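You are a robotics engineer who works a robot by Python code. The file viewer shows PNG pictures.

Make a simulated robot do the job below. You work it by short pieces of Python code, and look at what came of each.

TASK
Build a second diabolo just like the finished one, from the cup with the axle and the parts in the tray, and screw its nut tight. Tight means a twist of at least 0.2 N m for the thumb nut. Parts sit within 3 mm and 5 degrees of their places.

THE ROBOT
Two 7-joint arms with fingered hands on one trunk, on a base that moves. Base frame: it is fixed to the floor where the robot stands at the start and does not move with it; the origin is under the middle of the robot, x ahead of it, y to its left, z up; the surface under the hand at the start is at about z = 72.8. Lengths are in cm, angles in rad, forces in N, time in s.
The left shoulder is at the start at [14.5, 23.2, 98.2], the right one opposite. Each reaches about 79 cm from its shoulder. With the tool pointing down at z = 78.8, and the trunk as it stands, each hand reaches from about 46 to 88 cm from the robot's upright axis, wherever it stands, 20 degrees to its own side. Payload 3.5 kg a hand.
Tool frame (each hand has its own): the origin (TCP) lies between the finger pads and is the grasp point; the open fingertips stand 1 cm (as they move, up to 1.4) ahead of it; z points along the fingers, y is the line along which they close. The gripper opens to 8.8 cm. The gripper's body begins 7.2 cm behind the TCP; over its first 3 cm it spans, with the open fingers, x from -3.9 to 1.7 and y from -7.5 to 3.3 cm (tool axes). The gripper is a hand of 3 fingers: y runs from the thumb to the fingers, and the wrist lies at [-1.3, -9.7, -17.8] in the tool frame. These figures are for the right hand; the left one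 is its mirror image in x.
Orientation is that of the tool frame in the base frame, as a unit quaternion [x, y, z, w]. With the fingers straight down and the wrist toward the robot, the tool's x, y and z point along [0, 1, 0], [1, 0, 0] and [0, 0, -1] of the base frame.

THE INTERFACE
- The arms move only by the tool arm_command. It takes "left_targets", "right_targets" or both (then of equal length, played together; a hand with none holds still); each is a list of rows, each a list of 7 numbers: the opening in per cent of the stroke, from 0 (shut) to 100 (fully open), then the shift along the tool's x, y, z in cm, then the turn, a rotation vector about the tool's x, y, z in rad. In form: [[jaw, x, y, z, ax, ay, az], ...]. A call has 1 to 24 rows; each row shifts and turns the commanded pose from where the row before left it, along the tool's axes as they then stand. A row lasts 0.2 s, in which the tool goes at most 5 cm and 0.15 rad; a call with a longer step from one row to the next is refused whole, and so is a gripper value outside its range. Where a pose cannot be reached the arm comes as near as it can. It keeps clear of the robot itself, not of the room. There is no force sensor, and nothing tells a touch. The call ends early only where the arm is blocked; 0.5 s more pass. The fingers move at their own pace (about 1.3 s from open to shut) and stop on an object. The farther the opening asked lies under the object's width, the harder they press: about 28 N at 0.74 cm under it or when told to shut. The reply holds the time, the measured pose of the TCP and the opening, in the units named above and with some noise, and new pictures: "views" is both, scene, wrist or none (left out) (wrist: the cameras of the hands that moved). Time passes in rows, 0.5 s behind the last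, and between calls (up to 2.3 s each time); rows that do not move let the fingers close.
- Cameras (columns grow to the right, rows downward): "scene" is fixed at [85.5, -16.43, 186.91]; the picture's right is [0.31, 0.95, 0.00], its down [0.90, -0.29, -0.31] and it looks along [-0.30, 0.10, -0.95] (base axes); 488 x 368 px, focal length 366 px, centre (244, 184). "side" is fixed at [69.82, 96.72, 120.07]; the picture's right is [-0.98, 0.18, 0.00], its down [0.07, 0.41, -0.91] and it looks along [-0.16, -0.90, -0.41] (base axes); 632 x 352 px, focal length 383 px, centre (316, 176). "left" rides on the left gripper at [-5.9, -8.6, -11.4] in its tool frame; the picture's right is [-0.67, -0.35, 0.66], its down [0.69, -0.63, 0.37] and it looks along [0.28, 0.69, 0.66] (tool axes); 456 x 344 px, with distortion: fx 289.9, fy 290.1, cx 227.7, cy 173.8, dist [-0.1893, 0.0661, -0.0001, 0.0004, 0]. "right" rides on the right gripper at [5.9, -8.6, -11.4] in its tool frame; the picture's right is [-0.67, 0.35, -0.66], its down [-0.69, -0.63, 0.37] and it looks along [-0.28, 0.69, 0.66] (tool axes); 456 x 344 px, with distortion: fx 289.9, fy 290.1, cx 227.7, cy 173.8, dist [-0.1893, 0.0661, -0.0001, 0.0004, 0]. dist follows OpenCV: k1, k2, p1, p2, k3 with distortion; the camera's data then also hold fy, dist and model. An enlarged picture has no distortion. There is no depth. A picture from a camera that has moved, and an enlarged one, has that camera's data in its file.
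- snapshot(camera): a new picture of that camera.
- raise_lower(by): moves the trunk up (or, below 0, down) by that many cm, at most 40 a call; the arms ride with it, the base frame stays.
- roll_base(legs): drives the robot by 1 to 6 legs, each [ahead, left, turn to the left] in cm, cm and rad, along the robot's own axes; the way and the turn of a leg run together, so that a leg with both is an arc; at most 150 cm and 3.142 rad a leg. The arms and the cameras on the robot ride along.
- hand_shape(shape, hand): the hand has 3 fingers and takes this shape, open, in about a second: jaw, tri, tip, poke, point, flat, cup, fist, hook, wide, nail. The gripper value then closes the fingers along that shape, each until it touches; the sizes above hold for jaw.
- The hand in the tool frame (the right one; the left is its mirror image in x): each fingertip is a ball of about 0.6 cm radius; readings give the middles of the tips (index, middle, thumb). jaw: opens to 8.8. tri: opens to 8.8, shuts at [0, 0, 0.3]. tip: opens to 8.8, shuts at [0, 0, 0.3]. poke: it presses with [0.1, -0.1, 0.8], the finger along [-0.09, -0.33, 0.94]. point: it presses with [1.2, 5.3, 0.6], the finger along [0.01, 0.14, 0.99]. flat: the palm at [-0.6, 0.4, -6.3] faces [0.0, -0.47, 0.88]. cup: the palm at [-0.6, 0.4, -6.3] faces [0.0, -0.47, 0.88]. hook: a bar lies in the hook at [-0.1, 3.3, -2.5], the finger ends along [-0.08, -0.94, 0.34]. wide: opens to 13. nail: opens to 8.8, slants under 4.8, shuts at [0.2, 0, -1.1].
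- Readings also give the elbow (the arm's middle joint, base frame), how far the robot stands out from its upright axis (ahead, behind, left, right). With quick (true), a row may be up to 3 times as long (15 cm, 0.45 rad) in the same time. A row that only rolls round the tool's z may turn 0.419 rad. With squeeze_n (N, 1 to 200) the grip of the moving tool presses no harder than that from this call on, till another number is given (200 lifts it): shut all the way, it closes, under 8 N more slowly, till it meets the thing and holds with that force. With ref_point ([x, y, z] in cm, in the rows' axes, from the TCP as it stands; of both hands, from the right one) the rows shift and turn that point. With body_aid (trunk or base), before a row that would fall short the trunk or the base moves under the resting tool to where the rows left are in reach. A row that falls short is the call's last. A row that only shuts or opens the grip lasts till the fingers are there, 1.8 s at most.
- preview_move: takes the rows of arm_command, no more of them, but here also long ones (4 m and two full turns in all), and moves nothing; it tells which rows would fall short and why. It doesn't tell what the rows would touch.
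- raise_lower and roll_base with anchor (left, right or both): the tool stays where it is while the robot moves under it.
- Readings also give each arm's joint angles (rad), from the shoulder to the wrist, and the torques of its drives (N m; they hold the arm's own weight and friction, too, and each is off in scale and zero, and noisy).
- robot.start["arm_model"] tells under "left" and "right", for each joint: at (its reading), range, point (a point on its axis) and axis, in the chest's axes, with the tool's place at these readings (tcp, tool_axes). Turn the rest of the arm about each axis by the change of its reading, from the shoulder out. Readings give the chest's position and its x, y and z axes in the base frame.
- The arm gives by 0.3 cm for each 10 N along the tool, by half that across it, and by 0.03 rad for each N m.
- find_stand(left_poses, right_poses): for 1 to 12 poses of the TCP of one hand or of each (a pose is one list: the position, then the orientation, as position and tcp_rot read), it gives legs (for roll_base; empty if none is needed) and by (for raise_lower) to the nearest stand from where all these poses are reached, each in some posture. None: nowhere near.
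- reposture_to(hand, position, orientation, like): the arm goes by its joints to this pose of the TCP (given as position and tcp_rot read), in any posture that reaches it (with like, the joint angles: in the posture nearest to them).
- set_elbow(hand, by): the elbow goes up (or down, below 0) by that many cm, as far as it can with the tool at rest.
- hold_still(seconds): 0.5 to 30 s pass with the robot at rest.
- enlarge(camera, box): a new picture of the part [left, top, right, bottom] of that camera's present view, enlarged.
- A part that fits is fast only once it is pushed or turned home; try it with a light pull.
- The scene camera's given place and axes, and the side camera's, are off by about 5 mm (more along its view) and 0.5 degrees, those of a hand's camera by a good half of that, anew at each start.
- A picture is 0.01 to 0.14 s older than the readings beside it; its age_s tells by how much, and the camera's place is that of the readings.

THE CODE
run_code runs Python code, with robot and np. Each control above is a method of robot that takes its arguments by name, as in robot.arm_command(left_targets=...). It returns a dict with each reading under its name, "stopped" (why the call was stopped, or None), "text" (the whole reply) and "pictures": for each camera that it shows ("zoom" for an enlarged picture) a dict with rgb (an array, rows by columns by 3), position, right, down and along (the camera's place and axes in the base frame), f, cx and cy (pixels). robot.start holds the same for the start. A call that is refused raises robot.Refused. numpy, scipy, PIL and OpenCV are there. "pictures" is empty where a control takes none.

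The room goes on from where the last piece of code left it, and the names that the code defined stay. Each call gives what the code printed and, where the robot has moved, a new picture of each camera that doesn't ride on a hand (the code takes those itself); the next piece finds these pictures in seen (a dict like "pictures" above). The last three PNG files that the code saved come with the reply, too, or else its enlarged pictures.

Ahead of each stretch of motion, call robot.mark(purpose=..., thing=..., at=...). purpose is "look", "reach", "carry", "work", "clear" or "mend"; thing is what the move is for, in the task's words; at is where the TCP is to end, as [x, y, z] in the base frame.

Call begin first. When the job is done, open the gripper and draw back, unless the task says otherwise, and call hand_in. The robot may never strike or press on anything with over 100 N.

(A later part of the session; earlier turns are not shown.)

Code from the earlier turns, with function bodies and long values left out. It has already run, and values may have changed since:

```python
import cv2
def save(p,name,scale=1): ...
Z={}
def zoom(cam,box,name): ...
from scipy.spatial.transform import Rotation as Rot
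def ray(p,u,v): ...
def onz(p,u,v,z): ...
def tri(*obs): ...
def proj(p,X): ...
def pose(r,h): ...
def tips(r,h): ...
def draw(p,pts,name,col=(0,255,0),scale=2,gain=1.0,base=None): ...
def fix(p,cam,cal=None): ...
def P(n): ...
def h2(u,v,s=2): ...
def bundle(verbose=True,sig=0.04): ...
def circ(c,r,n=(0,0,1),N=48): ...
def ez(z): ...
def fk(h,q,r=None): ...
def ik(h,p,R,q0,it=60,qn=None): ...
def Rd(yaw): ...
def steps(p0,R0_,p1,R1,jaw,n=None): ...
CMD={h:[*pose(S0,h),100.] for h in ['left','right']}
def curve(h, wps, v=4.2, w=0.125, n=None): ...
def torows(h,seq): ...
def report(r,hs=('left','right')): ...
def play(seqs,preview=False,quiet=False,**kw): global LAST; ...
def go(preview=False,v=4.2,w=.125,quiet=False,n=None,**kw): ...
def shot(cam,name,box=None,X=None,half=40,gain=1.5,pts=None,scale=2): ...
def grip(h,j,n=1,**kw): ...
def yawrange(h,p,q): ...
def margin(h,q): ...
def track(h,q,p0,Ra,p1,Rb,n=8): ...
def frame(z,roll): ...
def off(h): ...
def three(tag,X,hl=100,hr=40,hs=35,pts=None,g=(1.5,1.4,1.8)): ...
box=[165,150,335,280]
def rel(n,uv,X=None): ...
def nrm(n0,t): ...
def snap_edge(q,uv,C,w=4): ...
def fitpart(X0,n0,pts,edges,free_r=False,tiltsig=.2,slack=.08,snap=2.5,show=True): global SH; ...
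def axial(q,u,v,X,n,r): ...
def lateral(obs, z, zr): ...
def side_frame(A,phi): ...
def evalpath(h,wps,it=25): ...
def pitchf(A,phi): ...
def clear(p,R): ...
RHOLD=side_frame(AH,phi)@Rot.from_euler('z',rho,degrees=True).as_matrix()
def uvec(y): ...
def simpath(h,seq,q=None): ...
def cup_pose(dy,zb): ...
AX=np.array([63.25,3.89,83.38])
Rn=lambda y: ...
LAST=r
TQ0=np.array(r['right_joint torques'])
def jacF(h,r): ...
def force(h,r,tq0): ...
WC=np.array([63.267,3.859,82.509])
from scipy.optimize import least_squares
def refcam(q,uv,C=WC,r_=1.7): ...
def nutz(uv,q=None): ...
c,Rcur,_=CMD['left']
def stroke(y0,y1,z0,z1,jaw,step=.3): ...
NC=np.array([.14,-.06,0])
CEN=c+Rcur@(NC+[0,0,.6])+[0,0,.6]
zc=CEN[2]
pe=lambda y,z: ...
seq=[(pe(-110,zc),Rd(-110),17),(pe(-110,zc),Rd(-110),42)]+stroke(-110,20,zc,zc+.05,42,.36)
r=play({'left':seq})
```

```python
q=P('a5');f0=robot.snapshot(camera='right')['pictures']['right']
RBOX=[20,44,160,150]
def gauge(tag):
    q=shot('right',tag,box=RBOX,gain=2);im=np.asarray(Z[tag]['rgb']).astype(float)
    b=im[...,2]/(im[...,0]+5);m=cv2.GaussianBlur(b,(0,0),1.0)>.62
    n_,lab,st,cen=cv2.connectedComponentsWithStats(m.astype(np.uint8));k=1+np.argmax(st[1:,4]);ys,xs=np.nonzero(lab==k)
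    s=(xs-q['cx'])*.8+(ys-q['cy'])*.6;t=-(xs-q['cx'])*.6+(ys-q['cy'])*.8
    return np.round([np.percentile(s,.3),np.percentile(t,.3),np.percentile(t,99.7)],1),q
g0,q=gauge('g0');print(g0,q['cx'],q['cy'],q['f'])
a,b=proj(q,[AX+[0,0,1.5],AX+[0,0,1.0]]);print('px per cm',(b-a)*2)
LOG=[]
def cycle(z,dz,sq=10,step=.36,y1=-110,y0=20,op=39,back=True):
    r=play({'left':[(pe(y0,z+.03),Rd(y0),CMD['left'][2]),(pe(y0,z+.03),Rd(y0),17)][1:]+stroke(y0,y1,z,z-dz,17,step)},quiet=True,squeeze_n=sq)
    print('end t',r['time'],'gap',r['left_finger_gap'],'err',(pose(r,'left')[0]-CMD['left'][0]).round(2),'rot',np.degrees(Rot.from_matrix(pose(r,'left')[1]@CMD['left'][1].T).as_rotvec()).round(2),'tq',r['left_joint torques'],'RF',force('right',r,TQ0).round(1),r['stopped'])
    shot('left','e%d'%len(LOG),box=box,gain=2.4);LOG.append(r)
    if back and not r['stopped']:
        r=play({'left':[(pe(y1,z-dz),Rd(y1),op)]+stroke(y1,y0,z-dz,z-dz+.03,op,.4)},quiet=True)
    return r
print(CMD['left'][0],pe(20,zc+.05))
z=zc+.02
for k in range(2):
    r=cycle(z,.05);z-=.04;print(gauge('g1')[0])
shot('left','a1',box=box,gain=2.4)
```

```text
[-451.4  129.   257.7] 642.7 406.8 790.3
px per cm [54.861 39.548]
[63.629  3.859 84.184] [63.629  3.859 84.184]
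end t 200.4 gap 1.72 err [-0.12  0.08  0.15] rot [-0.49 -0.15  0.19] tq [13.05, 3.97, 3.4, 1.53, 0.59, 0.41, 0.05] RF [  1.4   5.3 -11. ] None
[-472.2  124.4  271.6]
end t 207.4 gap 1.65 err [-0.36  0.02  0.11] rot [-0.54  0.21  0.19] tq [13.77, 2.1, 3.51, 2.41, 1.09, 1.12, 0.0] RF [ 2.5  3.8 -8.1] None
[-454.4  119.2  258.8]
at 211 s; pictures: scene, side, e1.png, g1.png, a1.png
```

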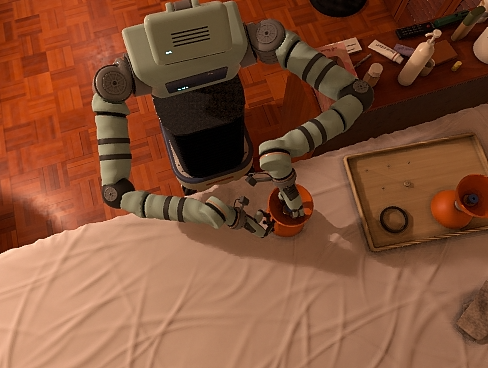

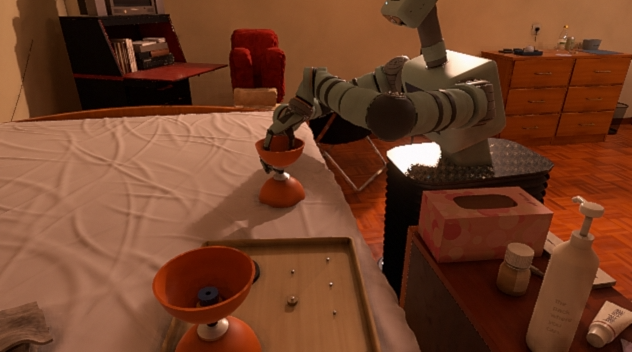

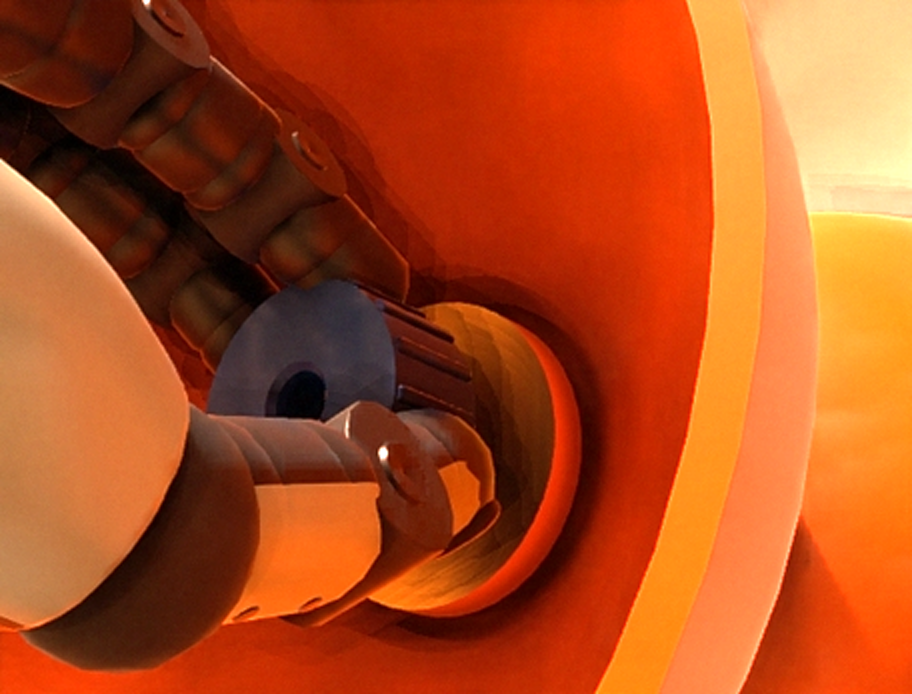

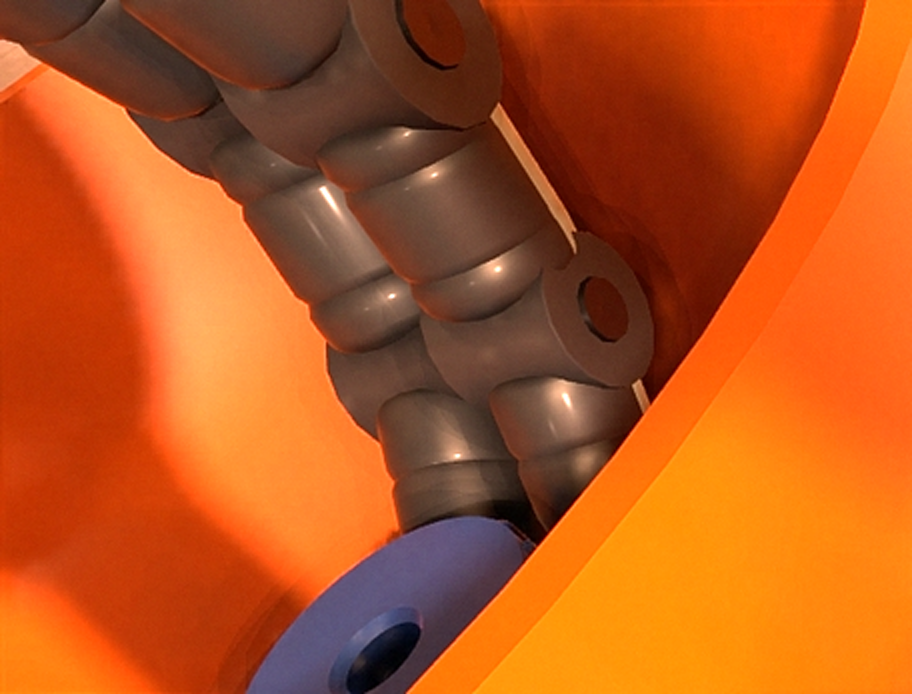

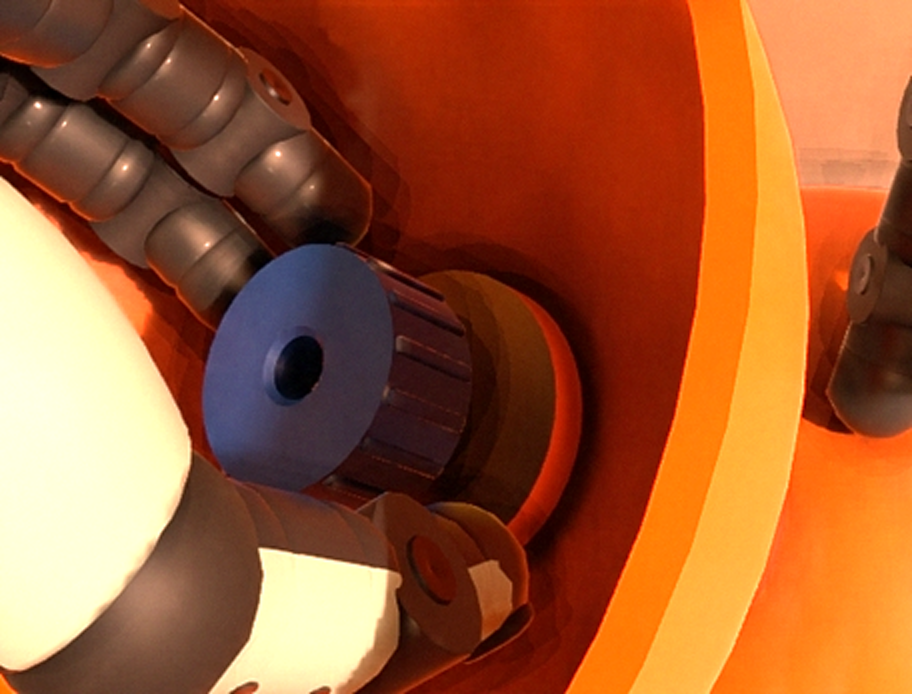

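```python
for r_ in LOG: print(r_['left_fingertips'],r_['left_position'])
draw(P('e0'),None,'b1.png',gain=2.4)
shot('scene','a3',X=AX,half=26,gain=2.2,pts=np.vstack([circ(WC,1.7),circ(AX+[0,0,4.12],6.4),circ(np.r_[AX[:2],72.4],6.4)]))
shot('side','a2',X=AX+[0,0,-3],half=60,pts=np.vstack([circ(AX+[0,0,4.12],6.4),circ(np.r_[AX[:2],72.4],6.4)]));
```

```text
[[-0.53, 1.04, 0.29], [0.89, 1.34, 0.26], [-0.1, -1.35, 0.26]] [63.25, 4.04, 84.25]
[[-0.5, 1.03, 0.34], [0.89, 1.2, 0.35], [-0.2, -1.39, 0.19]] [63.01, 3.98, 84.17]
at 211 s; pictures: b1.png, a3.png, a2.png
```

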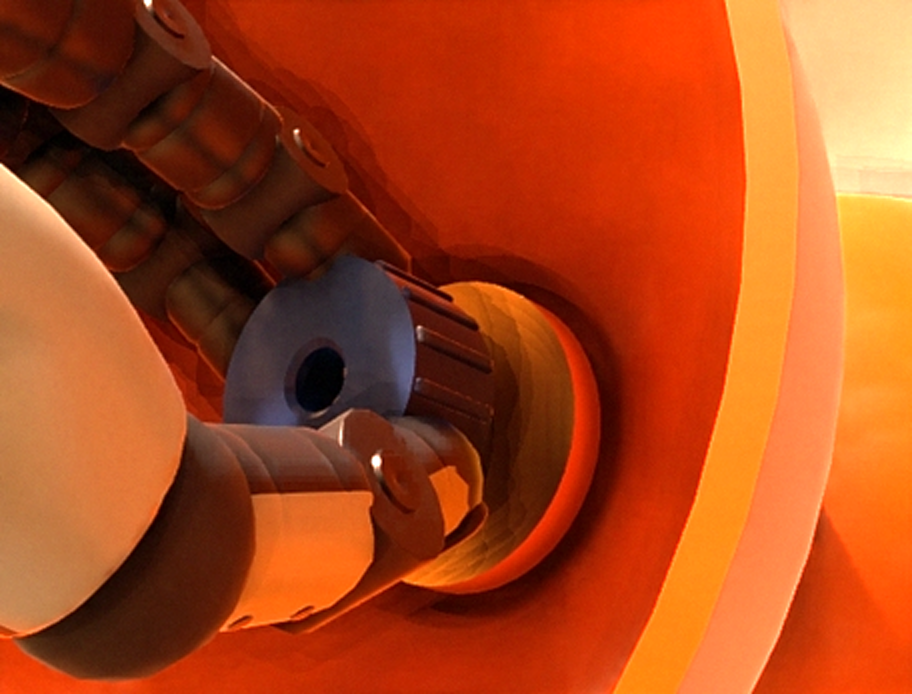

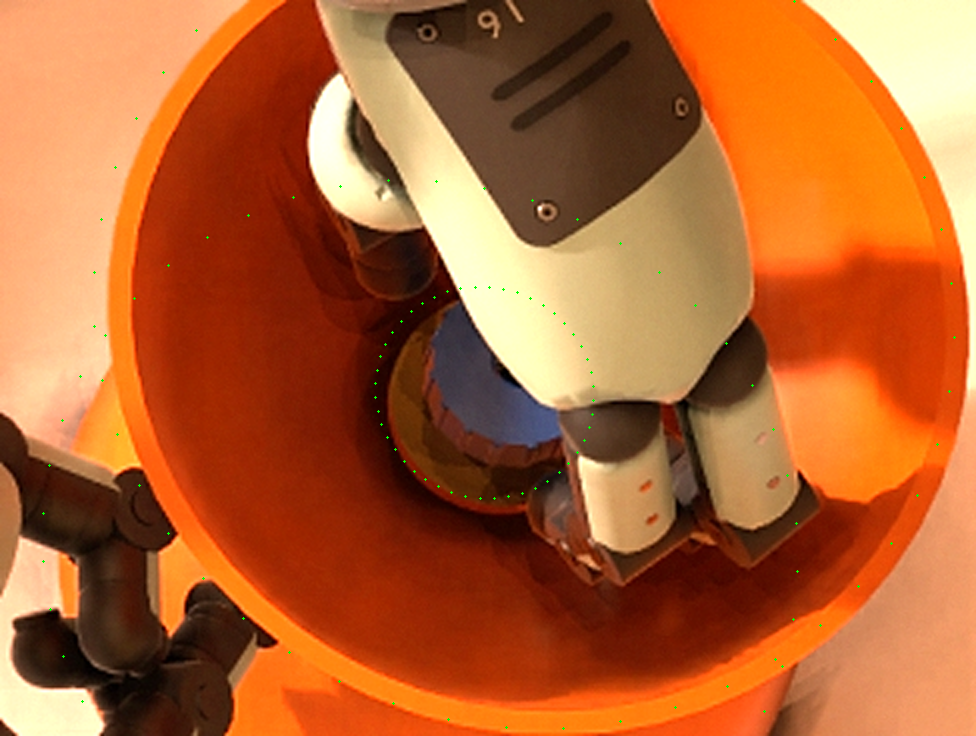

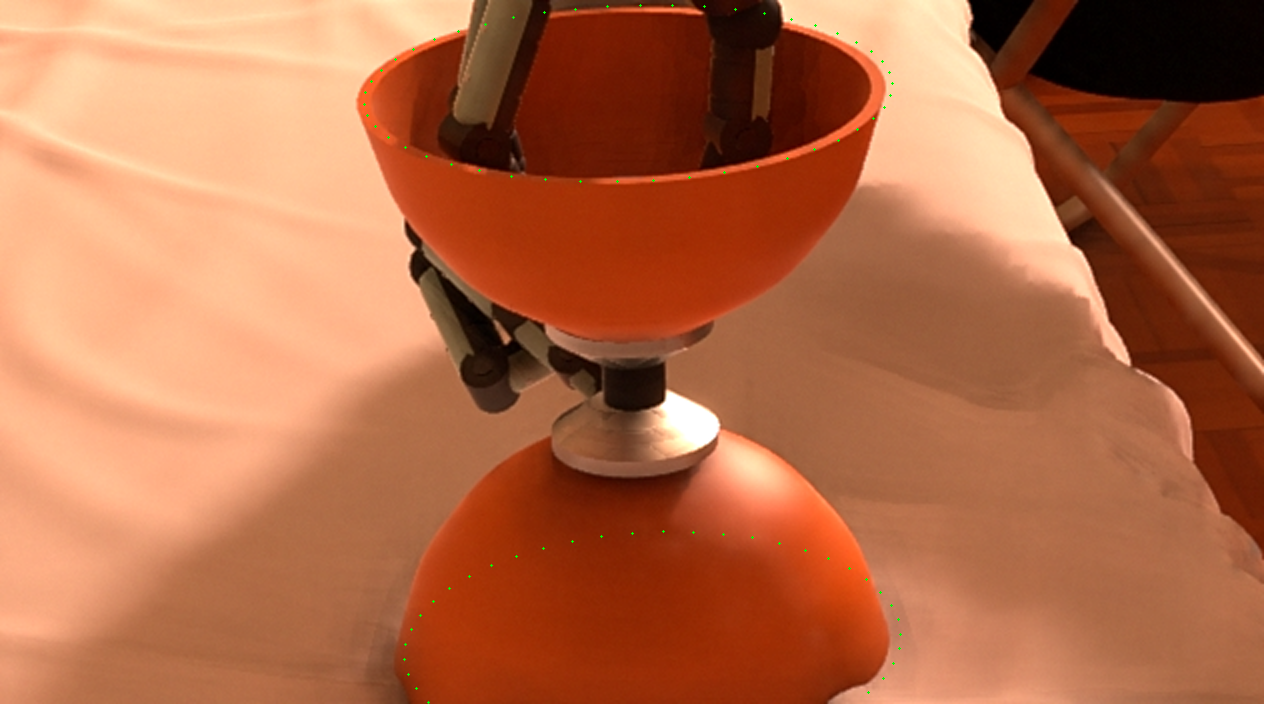

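```python
def edges_fit(name,top,bot,wash,cen=None):
    q=P(name)
    def dist(C,r_,uv):
        Cc=proj(q,circ(C,r_,N=1440));out=[]
        for u,v in uv:
            m=np.array(h2(u,v));i=np.argmin(((Cc-m)**2).sum(1));t=Cc[(i+1)%1440]-Cc[i-1];t/=np.linalg.norm(t);out.append((m-Cc[i])@np.array([t[1],-t[0]]))
        return out
    def res(x):
        N1=np.array([x[0],x[1],x[2]]);Wc=np.array([x[0],x[1],82.51])
        return np.array(dist(N1,1.3,top)+dist(N1-[0,0,1.3],1.3,bot)+dist(Wc,1.7,wash)+(list(proj(q,N1)[0]-h2(*cen)) if cen else []))
    jac=lambda x:np.stack([(res(x+.005*e)-res(x-.005*e))/.01 for e in np.eye(3)],1)
    s=least_squares(res,[63.4,4,84.8],jac=jac);print(s.x,s.fun.round(1));return s.x
X3=edges_fit('a1',[(325,243),(270,260),(225,310),(203,400),(225,465),(383,285),(392,345),(378,410),(335,468)],[(470,385),(465,420),(448,465)],[(455,270),(515,295),(548,350),(555,410),(540,470)],(293,365))
p,R=pose(LAST,'left');print(R.T@(X3-p))
shot('left','b2',box=[190,170,290,250],gain=3)
```

```text
[63.519  4.191 84.76 ] [-0.2 -0.7 -1.3 -0.6  0.6 -0.5  0.2 -0.7 -0.4  0.6 -0.1 -1.8 -0.6  0.2  0.3 -0.2  0.3  0.4 -0.5]
[ 0.338  0.272 -0.561]
at 211 s; pictures: b2.png
```

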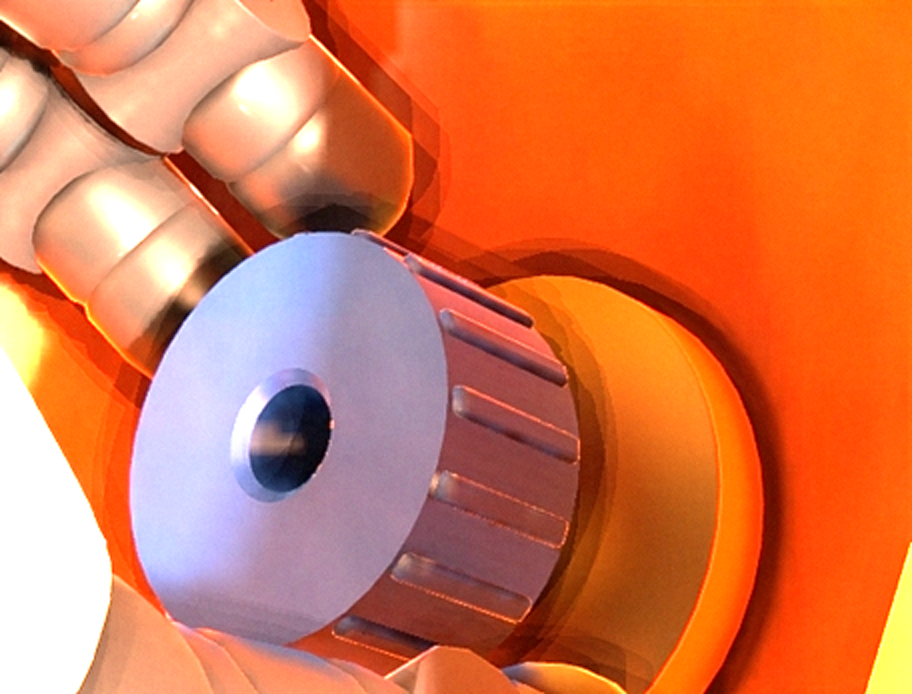

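```python
q=P('a1');sh=X3-onz(q,*h2(320,388),X3[2]+.03);print(sh)
CEN[:2]+=sh[:2]
TPL=np.asarray(Z['a1']['rgb'])[160:206,126:168].copy();TPC=np.array(h2(293,365))-[126,160]
def findnut(name):
    im=np.asarray(Z[name]['rgb']);m=cv2.matchTemplate(im,TPL,cv2.TM_CCOEFF_NORMED);_,s,_,(x,y)=cv2.minMaxLoc(m)
    dx=.5*(m[y,x-1]-m[y,x+1])/(m[y,x-1]-2*m[y,x]+m[y,x+1]);dy=.5*(m[y-1,x]-m[y+1,x])/(m[y-1,x]-2*m[y,x]+m[y+1,x])
    return (np.array([x+dx,y+dy])+TPC+.5)*2-.5,s
print(findnut('a1'),z)
z=zc-.13
r=play({'left':[(pe(20,z+.03),Rd(20),36),(pe(20,z+.03),Rd(20),20)]},squeeze_n=8)
shot('left','b1',box=box,gain=2.4)
r=play({'left':stroke(20,-110,z,z-.05,20,.36)})
shot('left','b2',box=box,gain=2.4)
print(force('right',r,TQ0))
```

```text
[ 0.398  0.337 -0.03 ]
(array([292.984, 364.995]), 1.0) 84.07368738975393
t 212.7 stopped None
left [63.88  4.12 83.96] err [-0.146 -0.076 -0.074] rot [-0.07 -0.09 -0.05] gap 1.97 tips [[-0.53, 1.35, 0.32], [0.95, 1.48, 0.34], [0.07, -1.69, 0.18]] elbow [43.52, 28.67, 100.34] q [1.792, 1.035, -1.162, 1.923, 1.693, -2.04, 2.274] tq [11.51, 3.5, 4.03, -1.12, -0.99, -0.45, 0.0]
t 214.8 stopped None
left [63.56  4.13 84.11] err [-0.21  -0.168  0.156] rot [-0.11  0.02 -0.15] gap 1.97 tips [[-0.49, 1.56, 0.23], [0.98, 1.39, 0.25], [0.08, -1.52, 0.23]] elbow [43.83, 27.0, 94.17] q [1.576, 0.892, -0.745, 1.279, 2.597, -2.018, -0.489] tq [12.72, 5.51, 3.1, 1.19, -0.33, -0.37, 0.04]
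[ 0.492  0.705 -6.805]
at 215 s; pictures: scene, side, b1.png, b2.png
```

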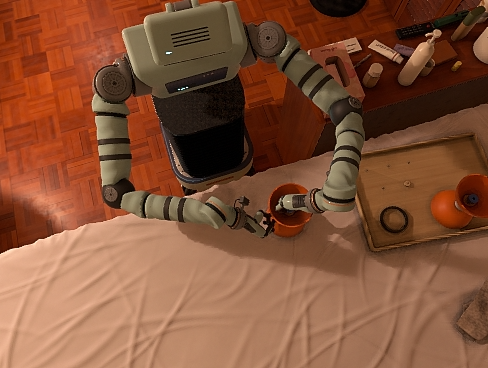

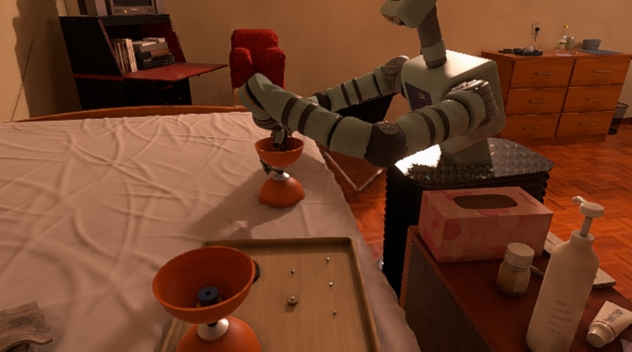

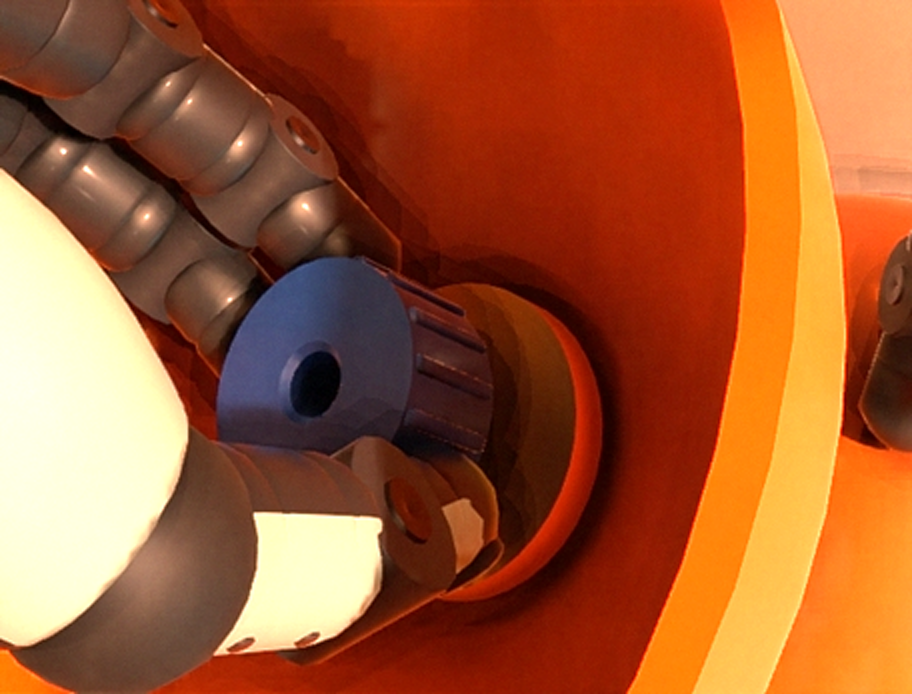

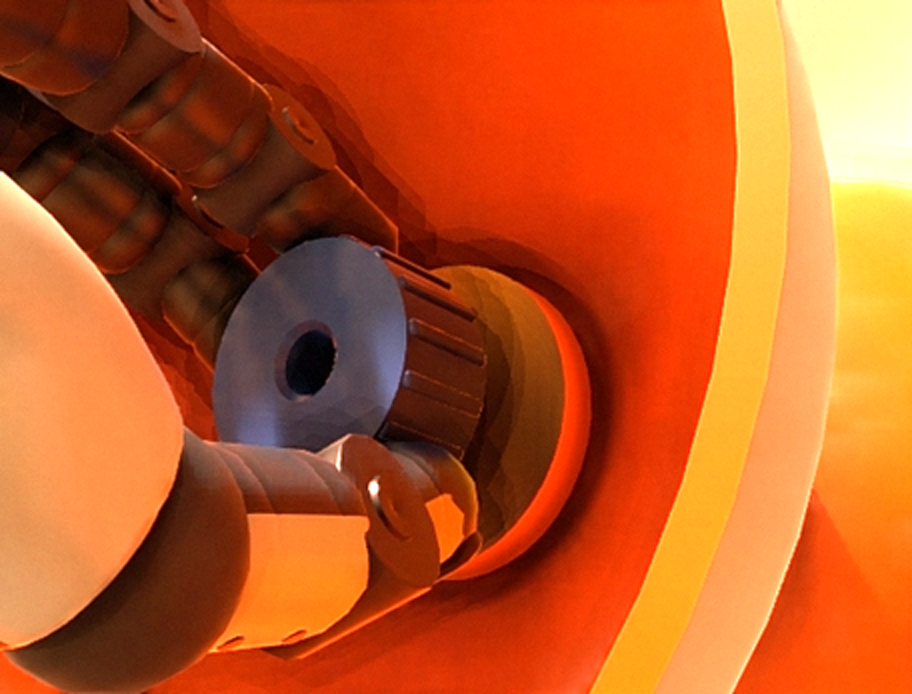

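```python
def back(z,y1=-110,y0=20,op=39,right=None):
    s={'left':[(pe(y1,z),Rd(y1),op)]+stroke(y1,y0,z,z,op,.4)}
    r=play(s,quiet=True);return r
CEN[:2]-=np.array([.1,.12])
r=back(z-.03)
c=CMD['right'][0].copy();r=play({'right':[(c-[0,0,.12],RHOLD,100),(c-[0,0,.22],RHOLD,100)]});print(force('right',r,TQ0))
SB=[262,179,318,221]
def rimfit(tag='rim',C0=None,show=False):
    q=shot('scene',tag,box=SB,gain=1.5);im=np.asarray(Z[tag]['rgb']).astype(float);f=cv2.GaussianBlur((im[...,2]+im[...,1]*.3)/(im[...,0]+5),(0,0),.8)
    from scipy.ndimage import map_coordinates
    C=np.array([63.5,4.1,87.45]) if C0 is None else C0.copy();pts=[]
    for a in np.radians(np.r_[np.arange(40,150,5),np.arange(215,275,5)]):
        rr=np.linspace(6.05,6.9,60);uv=proj(q,C+np.outer(rr,[np.cos(a),np.sin(a),0]))
        if uv[:,0].min()<1 or uv[:,0].max()>im.shape[1]-2 or uv[:,1].min()<1 or uv[:,1].max()>im.shape[0]-2: continue
        g=np.gradient(map_coordinates(f,[uv[:,1],uv[:,0]],order=1));i=np.argmax(g)
        if g[i]>.012 and 3<i<56: pts.append(C+rr[i]*np.array([np.cos(a),np.sin(a),0]))
    pts=np.array(pts);s=least_squares(lambda x:np.linalg.norm(pts[:,:2]-x[:2],axis=1)-x[2],[C[0],C[1],6.4],loss='soft_l1',f_scale=.02)
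    if show: draw(q,pts,tag+'.png');print(len(pts),s.x,np.abs(s.fun).round(2).max())
    return s.x[:2]
print(rimfit(show=True))
shot('left','a1',box=box,gain=2.4);print(findnut('a1'))
shot('scene','a3',X=AX,half=12,gain=2.6,pts=circ(WC+[.22,.2,0],1.7));
```

```text
t 217.4 stopped None
right [63.89  0.25 77.71] err [-0.13 -0.13  0.37] rot [ 0.18 -0.39  0.22] gap 0.01 tips [[0.28, 0.02, 0.32], [-0.79, -0.29, -4.01], [0.58, -0.2, -3.5]] elbow [44.3, -41.32, 86.26] q [1.424, 0.618, -0.967, 1.552, -2.166, 0.827, -1.831] tq [8.53, 4.49, 0.92, -0.22, -0.3, 1.1, -0.31]
[  0.008  -0.565 -11.784]
33 [63.532  4.196  6.408] 0.1
[63.532  4.196]
(array([298.553, 372.631]), 0.972154974937439)
at 217 s; pictures: scene, side, rim.png, a1.png, a3.png
```

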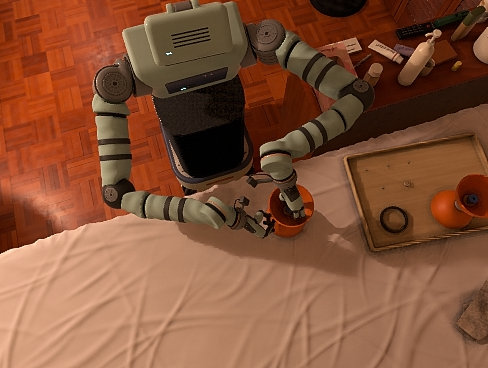

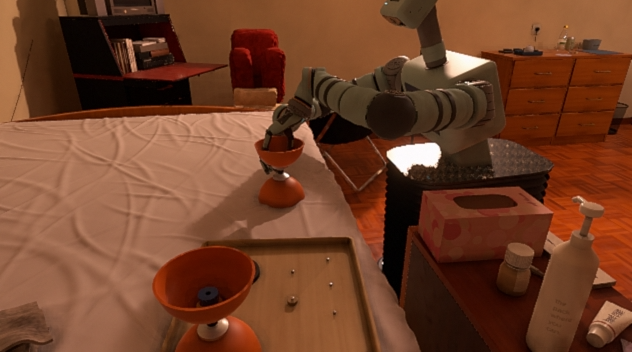

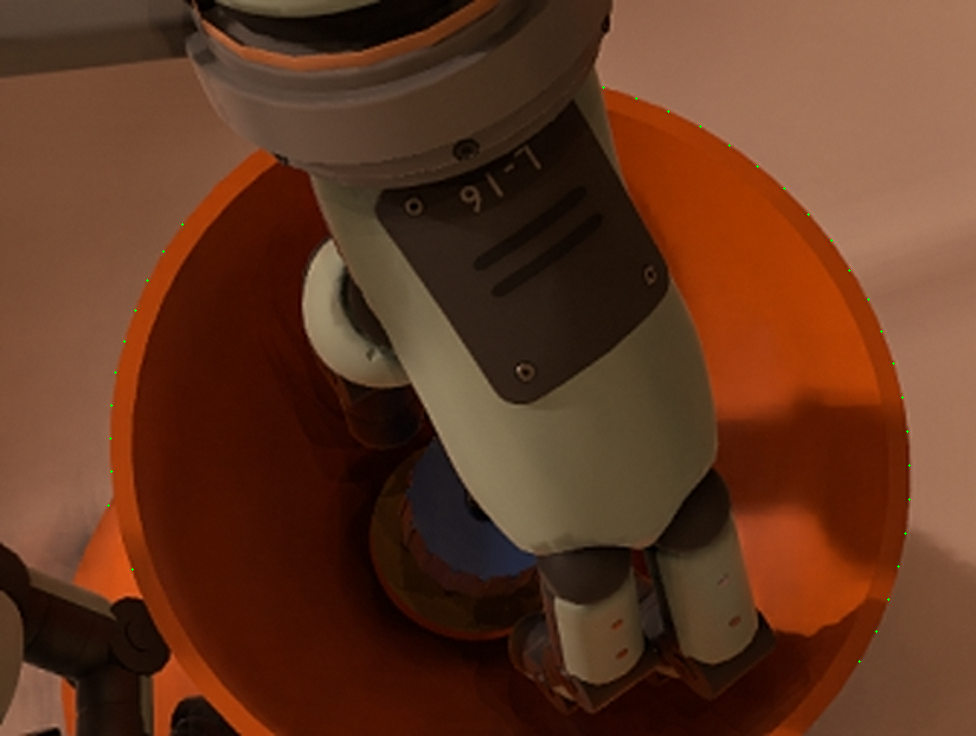

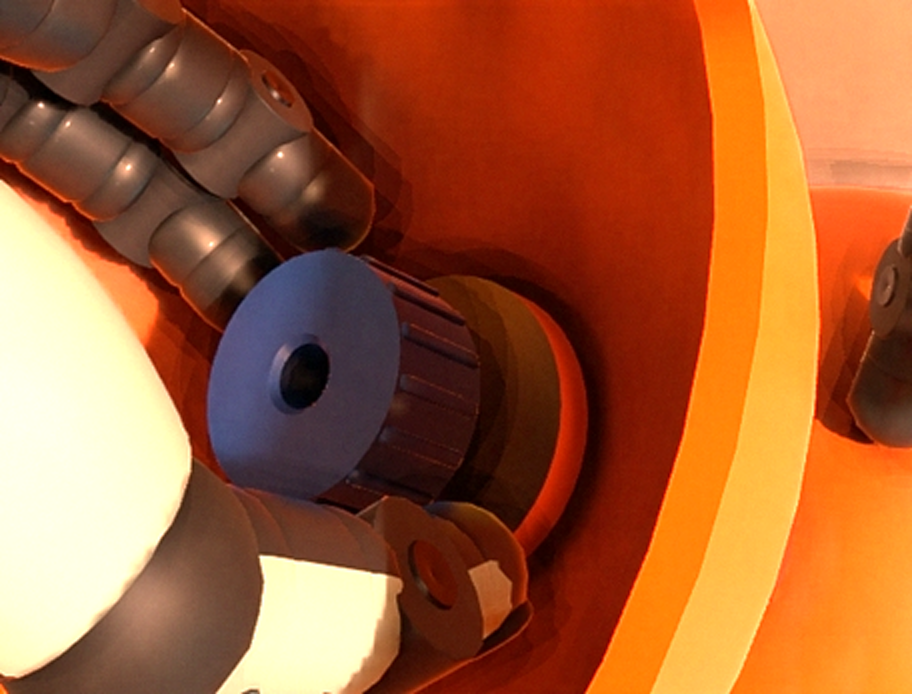

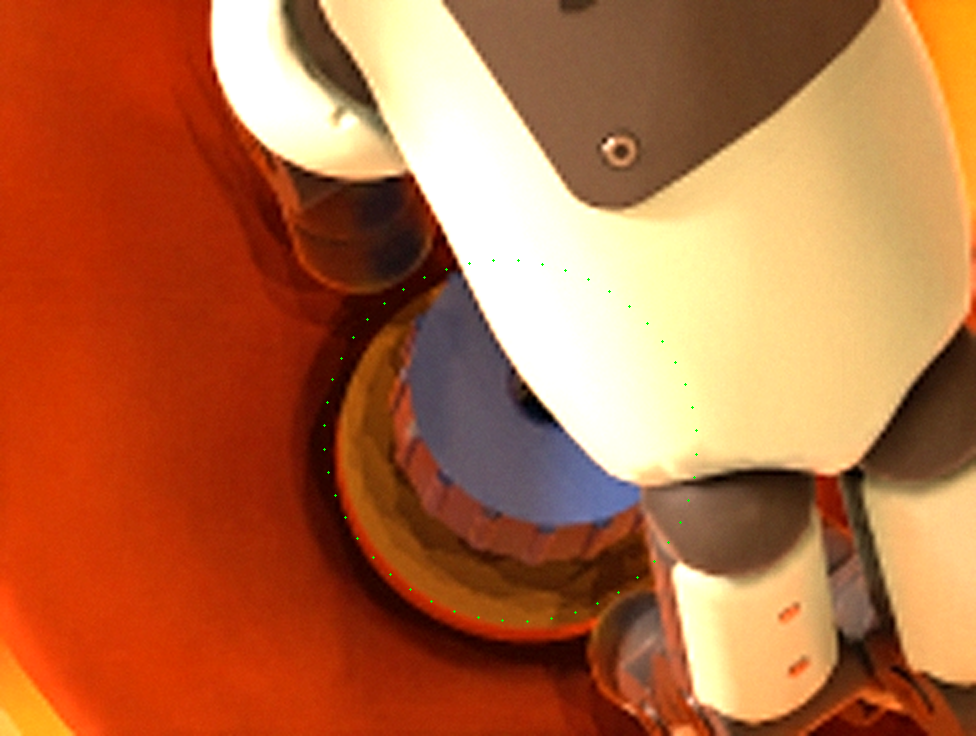

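```python
print(CEN,z,zc)
DC=np.array([.31,.03])
from scipy.ndimage import map_coordinates
def height(name):
    # nut top over the washer top, from the left camera with the fingers open
    uv,s=findnut(name);d=uv-np.array([293,365.]);q=P(name)
    top=np.array([(325,243),(270,260),(225,310),(203,400),(225,465),(383,285),(392,345),(378,410)])+d
    X0=onz(q,*h2(*uv),84.6);best=None;im=cv2.GaussianBlur(np.asarray(q['rgb']).astype(float),(0,0),.7);f=im[...,1]/(im[...,0]+5)
    hs=np.arange(1.6,2.6,.01);sc=[]
    o,dd=ray(q,*h2(*uv));X0=o+dd*15.3/ (dd@q['along'])*(dd@q['along']);X0=onz(q,*h2(*uv),q['position'][2]-10.92)
    az=np.arctan2(*(q['position']-X0)[1::-1])+np.radians(np.arange(-40,41,4))
    for h in hs:
        v=[]
        for rr in (1.66,1.74):
            U=proj(q,X0-[0,0,h]+rr*np.c_[np.cos(az),np.sin(az),0*az]);v.append(map_coordinates(f,[U[:,1],U[:,0]],order=1).mean())
        sc.append(v[0]-v[1])
    return hs[np.argmax(sc)],uv.round(0),round(s,2)
print(height('a1'))
def cyc(z,sq=8,jaw=20,dz=.06,ret=True):
    C=rimfit(C0=np.r_[CEN[:2]-DC,87.45]);assert np.linalg.norm(C+DC-CEN[:2])<.5,C
    CEN[:2]=C+DC
    pre=[(pe(20,z+.06),Rd(20),jaw)]
    r=play({'left':pre+[pre[0]]+stroke(20,-110,z,z-dz,jaw,.38)},quiet=True,squeeze_n=sq)
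    print('C',C.round(2),'t',r['time'],'gap',r['left_finger_gap'],'err',(pose(r,'left')[0]-CMD['left'][0]).round(2),'rot',np.degrees(Rot.from_matrix(pose(r,'left')[1]@CMD['left'][1].T).as_rotvec()).round(2),'tq',r['left_joint torques'],'RF',force('right',r,TQ0).round(1),r['stopped'])
    shot('left','e',box=box,gain=2.4);LOG.append(r)
    if r['stopped'] or abs(r['left_joint torques'][6])>.13: return False
    if ret:
        r=back(z-dz+.08);shot('left','a1',box=box,gain=2.4);print('   h',height('a1'))
    return True
z=zc-.16
for k in range(3):
    if not cyc(z): break
    z-=.05
```

```text
[63.822  4.187 84.134] 84.00368738975395 84.13368738975394
(np.float64(2.2600000000000007), array([299., 373.]), 0.97)
C [63.53  4.2 ] t 220.4 gap 1.99 err [-0.12  0.04  0.13] rot [-0.23  0.04 -0.04] tq [13.17, 4.51, 3.83, 2.02, -0.27, 0.81, -0.09] RF [ -0.3   1.7 -10.8] None
   h (np.float64(2.1900000000000004), array([303., 377.]), 0.97)
C [63.54  4.2 ] t 227.6 gap 1.96 err [-0.29 -0.05  0.15] rot [-0.02 -0.11  0.19] tq [11.89, 3.31, 3.35, 0.78, 0.14, 0.53, -0.09] RF [ 4.7  4.2 -6.8] None
   h (np.float64(2.1800000000000006), array([301., 370.]), 0.96)
C [63.61  4.26] t 233.6 gap 1.83 err [-0.28  0.02  0.24] rot [-0.13 -0.09  0.08] tq [13.22, 3.3, 3.12, 1.75, 0.44, 0.47, -0.03] RF [ 2.5  4.3 -8.9] None
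   h (np.float64(2.1900000000000004), array([301., 381.]), 0.93)
at 237 s; pictures: scene, side, rim.png, e.png, a1.png
```

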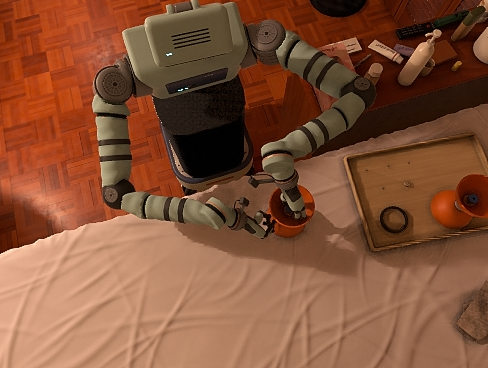

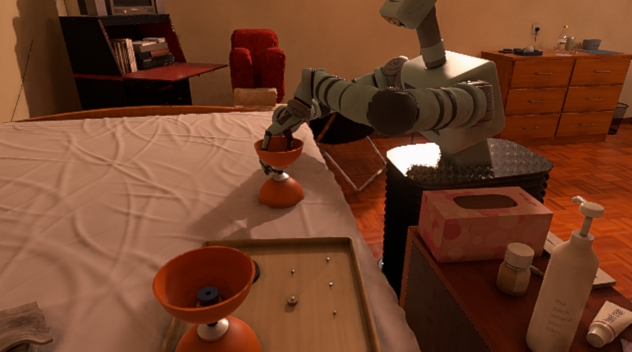

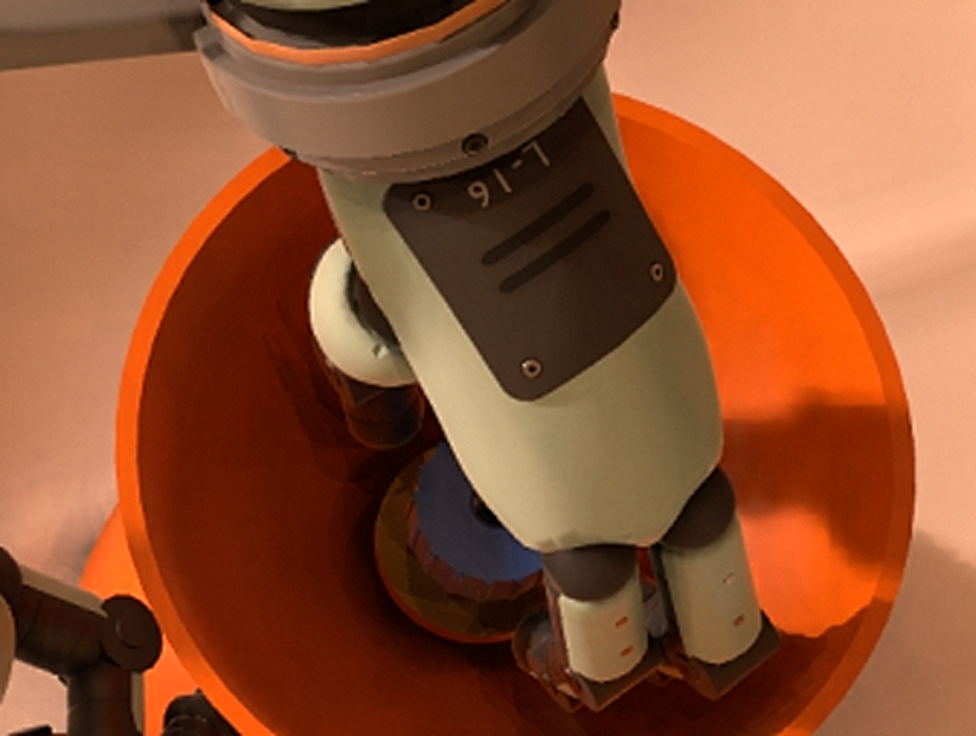

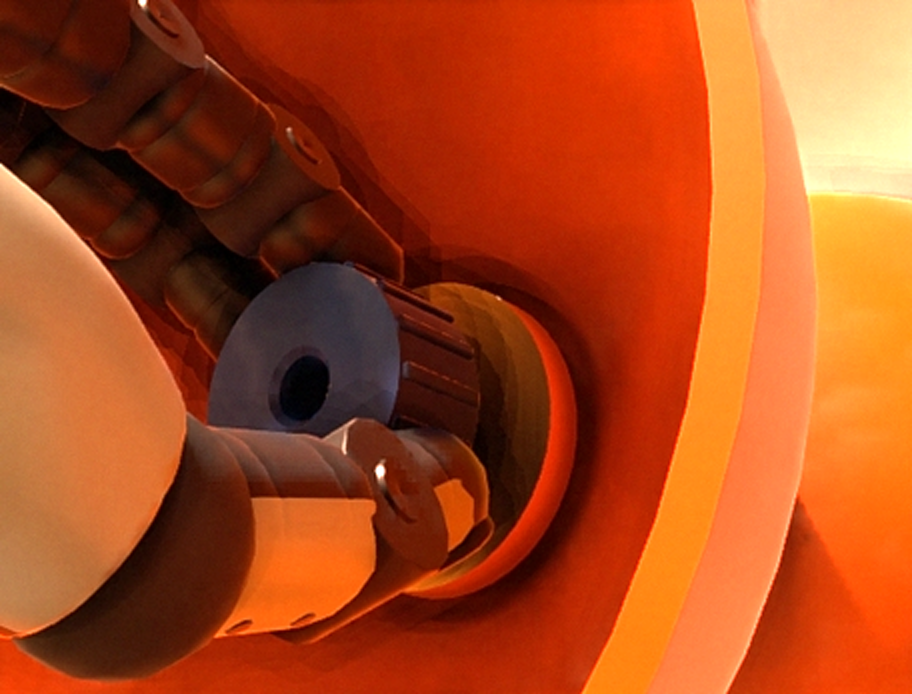

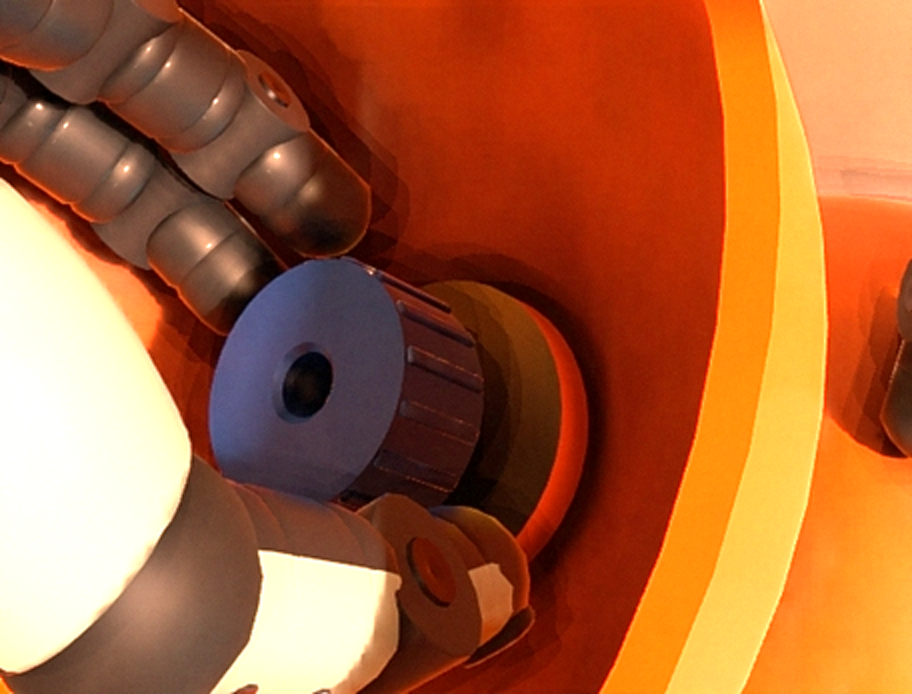

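```python
print(z);z=zc-.22
for k in range(5):
    if not cyc(z,dz=.04): break
    z-=.036
import os
draw(P('e'),None,'e.png',gain=2.4);draw(P('a1'),None,'a1.png',gain=2.4);os.remove('rim.png')
```

```text
83.82368738975396
C [63.66  4.34] t 239.0 gap 2.08 err [0.05 0.12 0.04] rot [-0.15 -0.21  0.3 ] tq [12.98, 1.89, 3.36, 1.78, 1.18, 0.92, 0.06] RF [ 0.3  3.9 -3.1] None
   h (np.float64(2.1400000000000006), array([295., 336.]), 0.92)
Traceback (most recent call last):
  File "code130", line 3, in <module>
    if not cyc(z,dz=.04): break
           ~~~^^^^^^^^^^
  File "code129", line 20, in cyc
    C=rimfit(C0=np.r_[CEN[:2]-DC,87.45]);assert np.linalg.norm(C+DC-CEN[:2])<.5,C
                                                ^^^^^^^^^^^^^^^^^^^^^^^^^^^^^^^
AssertionError: [64.125  4.535]
at 243 s; pictures: scene, side, e.png, a1.png, rim.png
```

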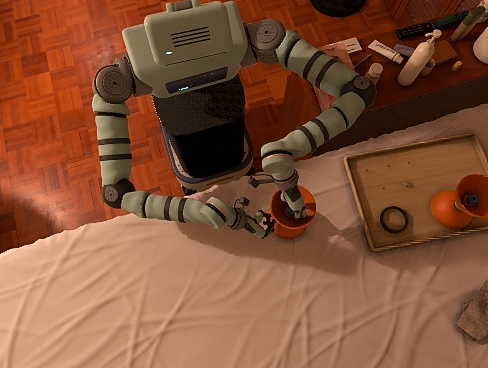

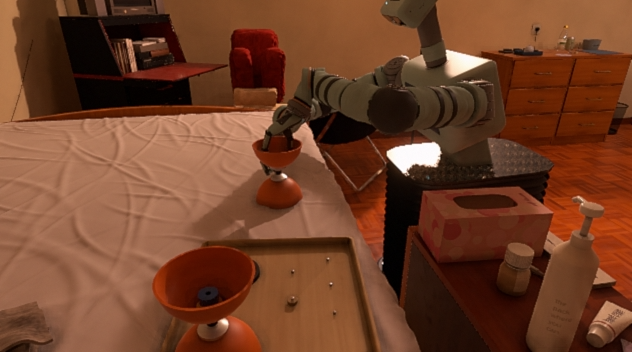

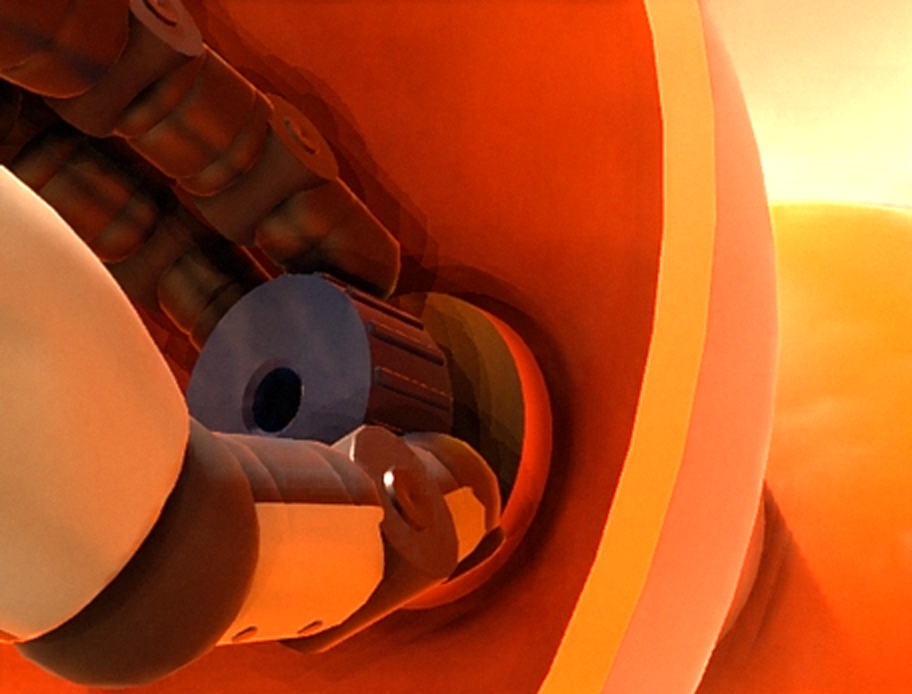

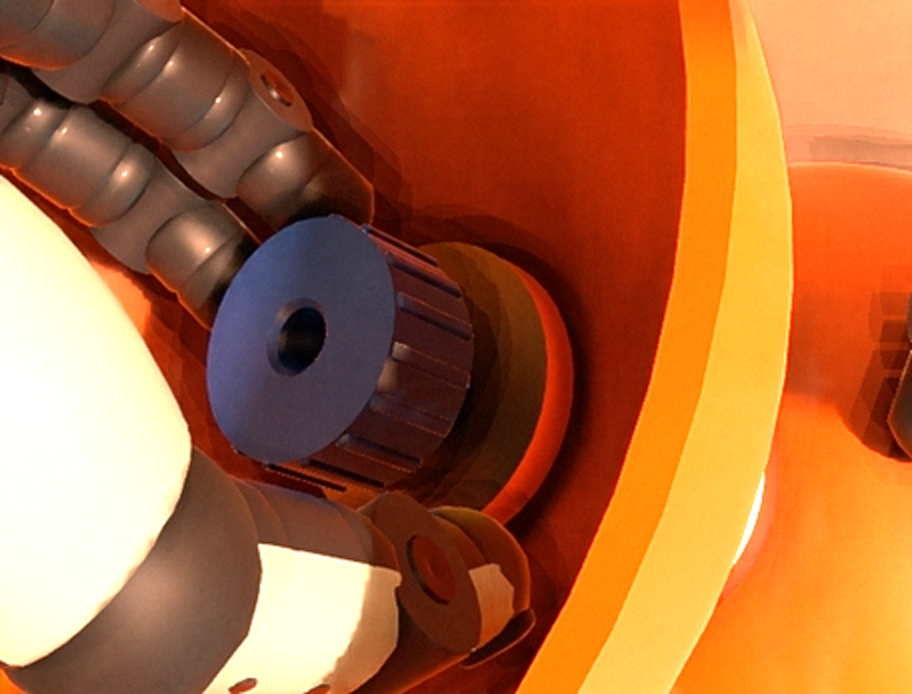

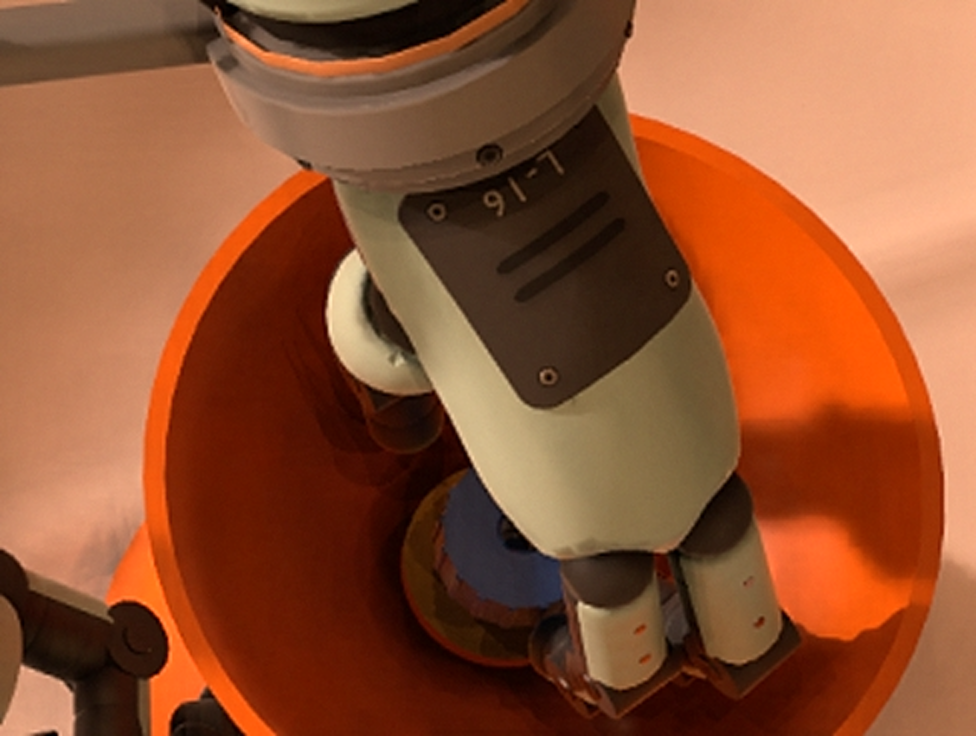

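```python
C=rimfit(C0=np.array([64.1,4.5,87.45]));print(C)
robot.mark(purpose='mend',thing='cup with the axle (steady it again)',at=[64.9,1.5,77.9])
NC=np.array([.08,-.06,0]);DC=np.array([.33,.0]);CEN[:2]=C+DC
z=zc-.28
c=CMD['right'][0].copy();h2_=np.array([C[0]+.83,C[1]-2.95,77.66])
sr=[(np.r_[c[:2],78.0],RHOLD,100),(np.r_[(c[:2]+h2_[:2])/2,78.55],RHOLD,100),(np.r_[h2_[:2],78.55],RHOLD,100),(np.r_[h2_[:2],78.2],RHOLD,100),(np.r_[h2_[:2],77.9],RHOLD,100),(h2_,RHOLD,100)]
r=play({'right':sr,'left':[(pe(20,z+.06),Rd(20),39)]})
print(force('right',r,TQ0),tips(r,'right')[0],rimfit(C0=np.r_[C,87.45]))
shot('left','a1',box=box,gain=2.4);print(height('a1'))
shot('right','a4',box=[40,110,260,280],gain=1.6)
shot('side','a2',X=AX+[-2,-5,9],half=60,gain=2);os.remove('rim.png')
```

```text
[64.149  4.54 ]
t 244.3 stopped None
right [64.82  1.42 78.05] err [-0.159 -0.17   0.39 ] rot [-0.01 -0.36  0.18] gap 0.01 tips [[0.26, -0.3, 0.13], [-0.79, -0.29, -4.01], [0.49, -0.32, -3.55]] elbow [44.76, -40.14, 86.77] q [1.454, 0.574, -0.976, 1.477, -2.138, 0.822, -1.862] tq [10.64, 2.11, 2.08, 1.34, 0.05, 0.75, -0.31]
left [64.41  4.58 84.06] err [-0.152  0.094  0.146] rot [0.23 0.12 0.2 ] gap 3.27 tips [[-0.52, 2.25, 0.39], [0.97, 2.19, 0.4], [0.04, -2.39, 0.35]] elbow [43.22, 28.54, 101.54] q [1.854, 1.054, -1.248, 1.911, 1.686, -1.967, 2.257] tq [11.32, 2.45, 4.11, -0.6, -0.51, -0.02, 0.0]
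[-2.197  1.669 -8.639] [64.56   1.626 78.304] [64.142  4.545]
(np.float64(2.1600000000000006), array([309., 366.]), 0.91)
Traceback (most recent call last):
  File "code131", line 11, in <module>
    shot('side','a2',X=AX+[-2,-5,9],half=60,gain=2);os.remove('rim.png')
                                                    ^^
NameError: name 'os' is not defined. Did you forget to import 'os'?
at 244 s; pictures: scene, side, a1.png, a4.png, a2.png
```

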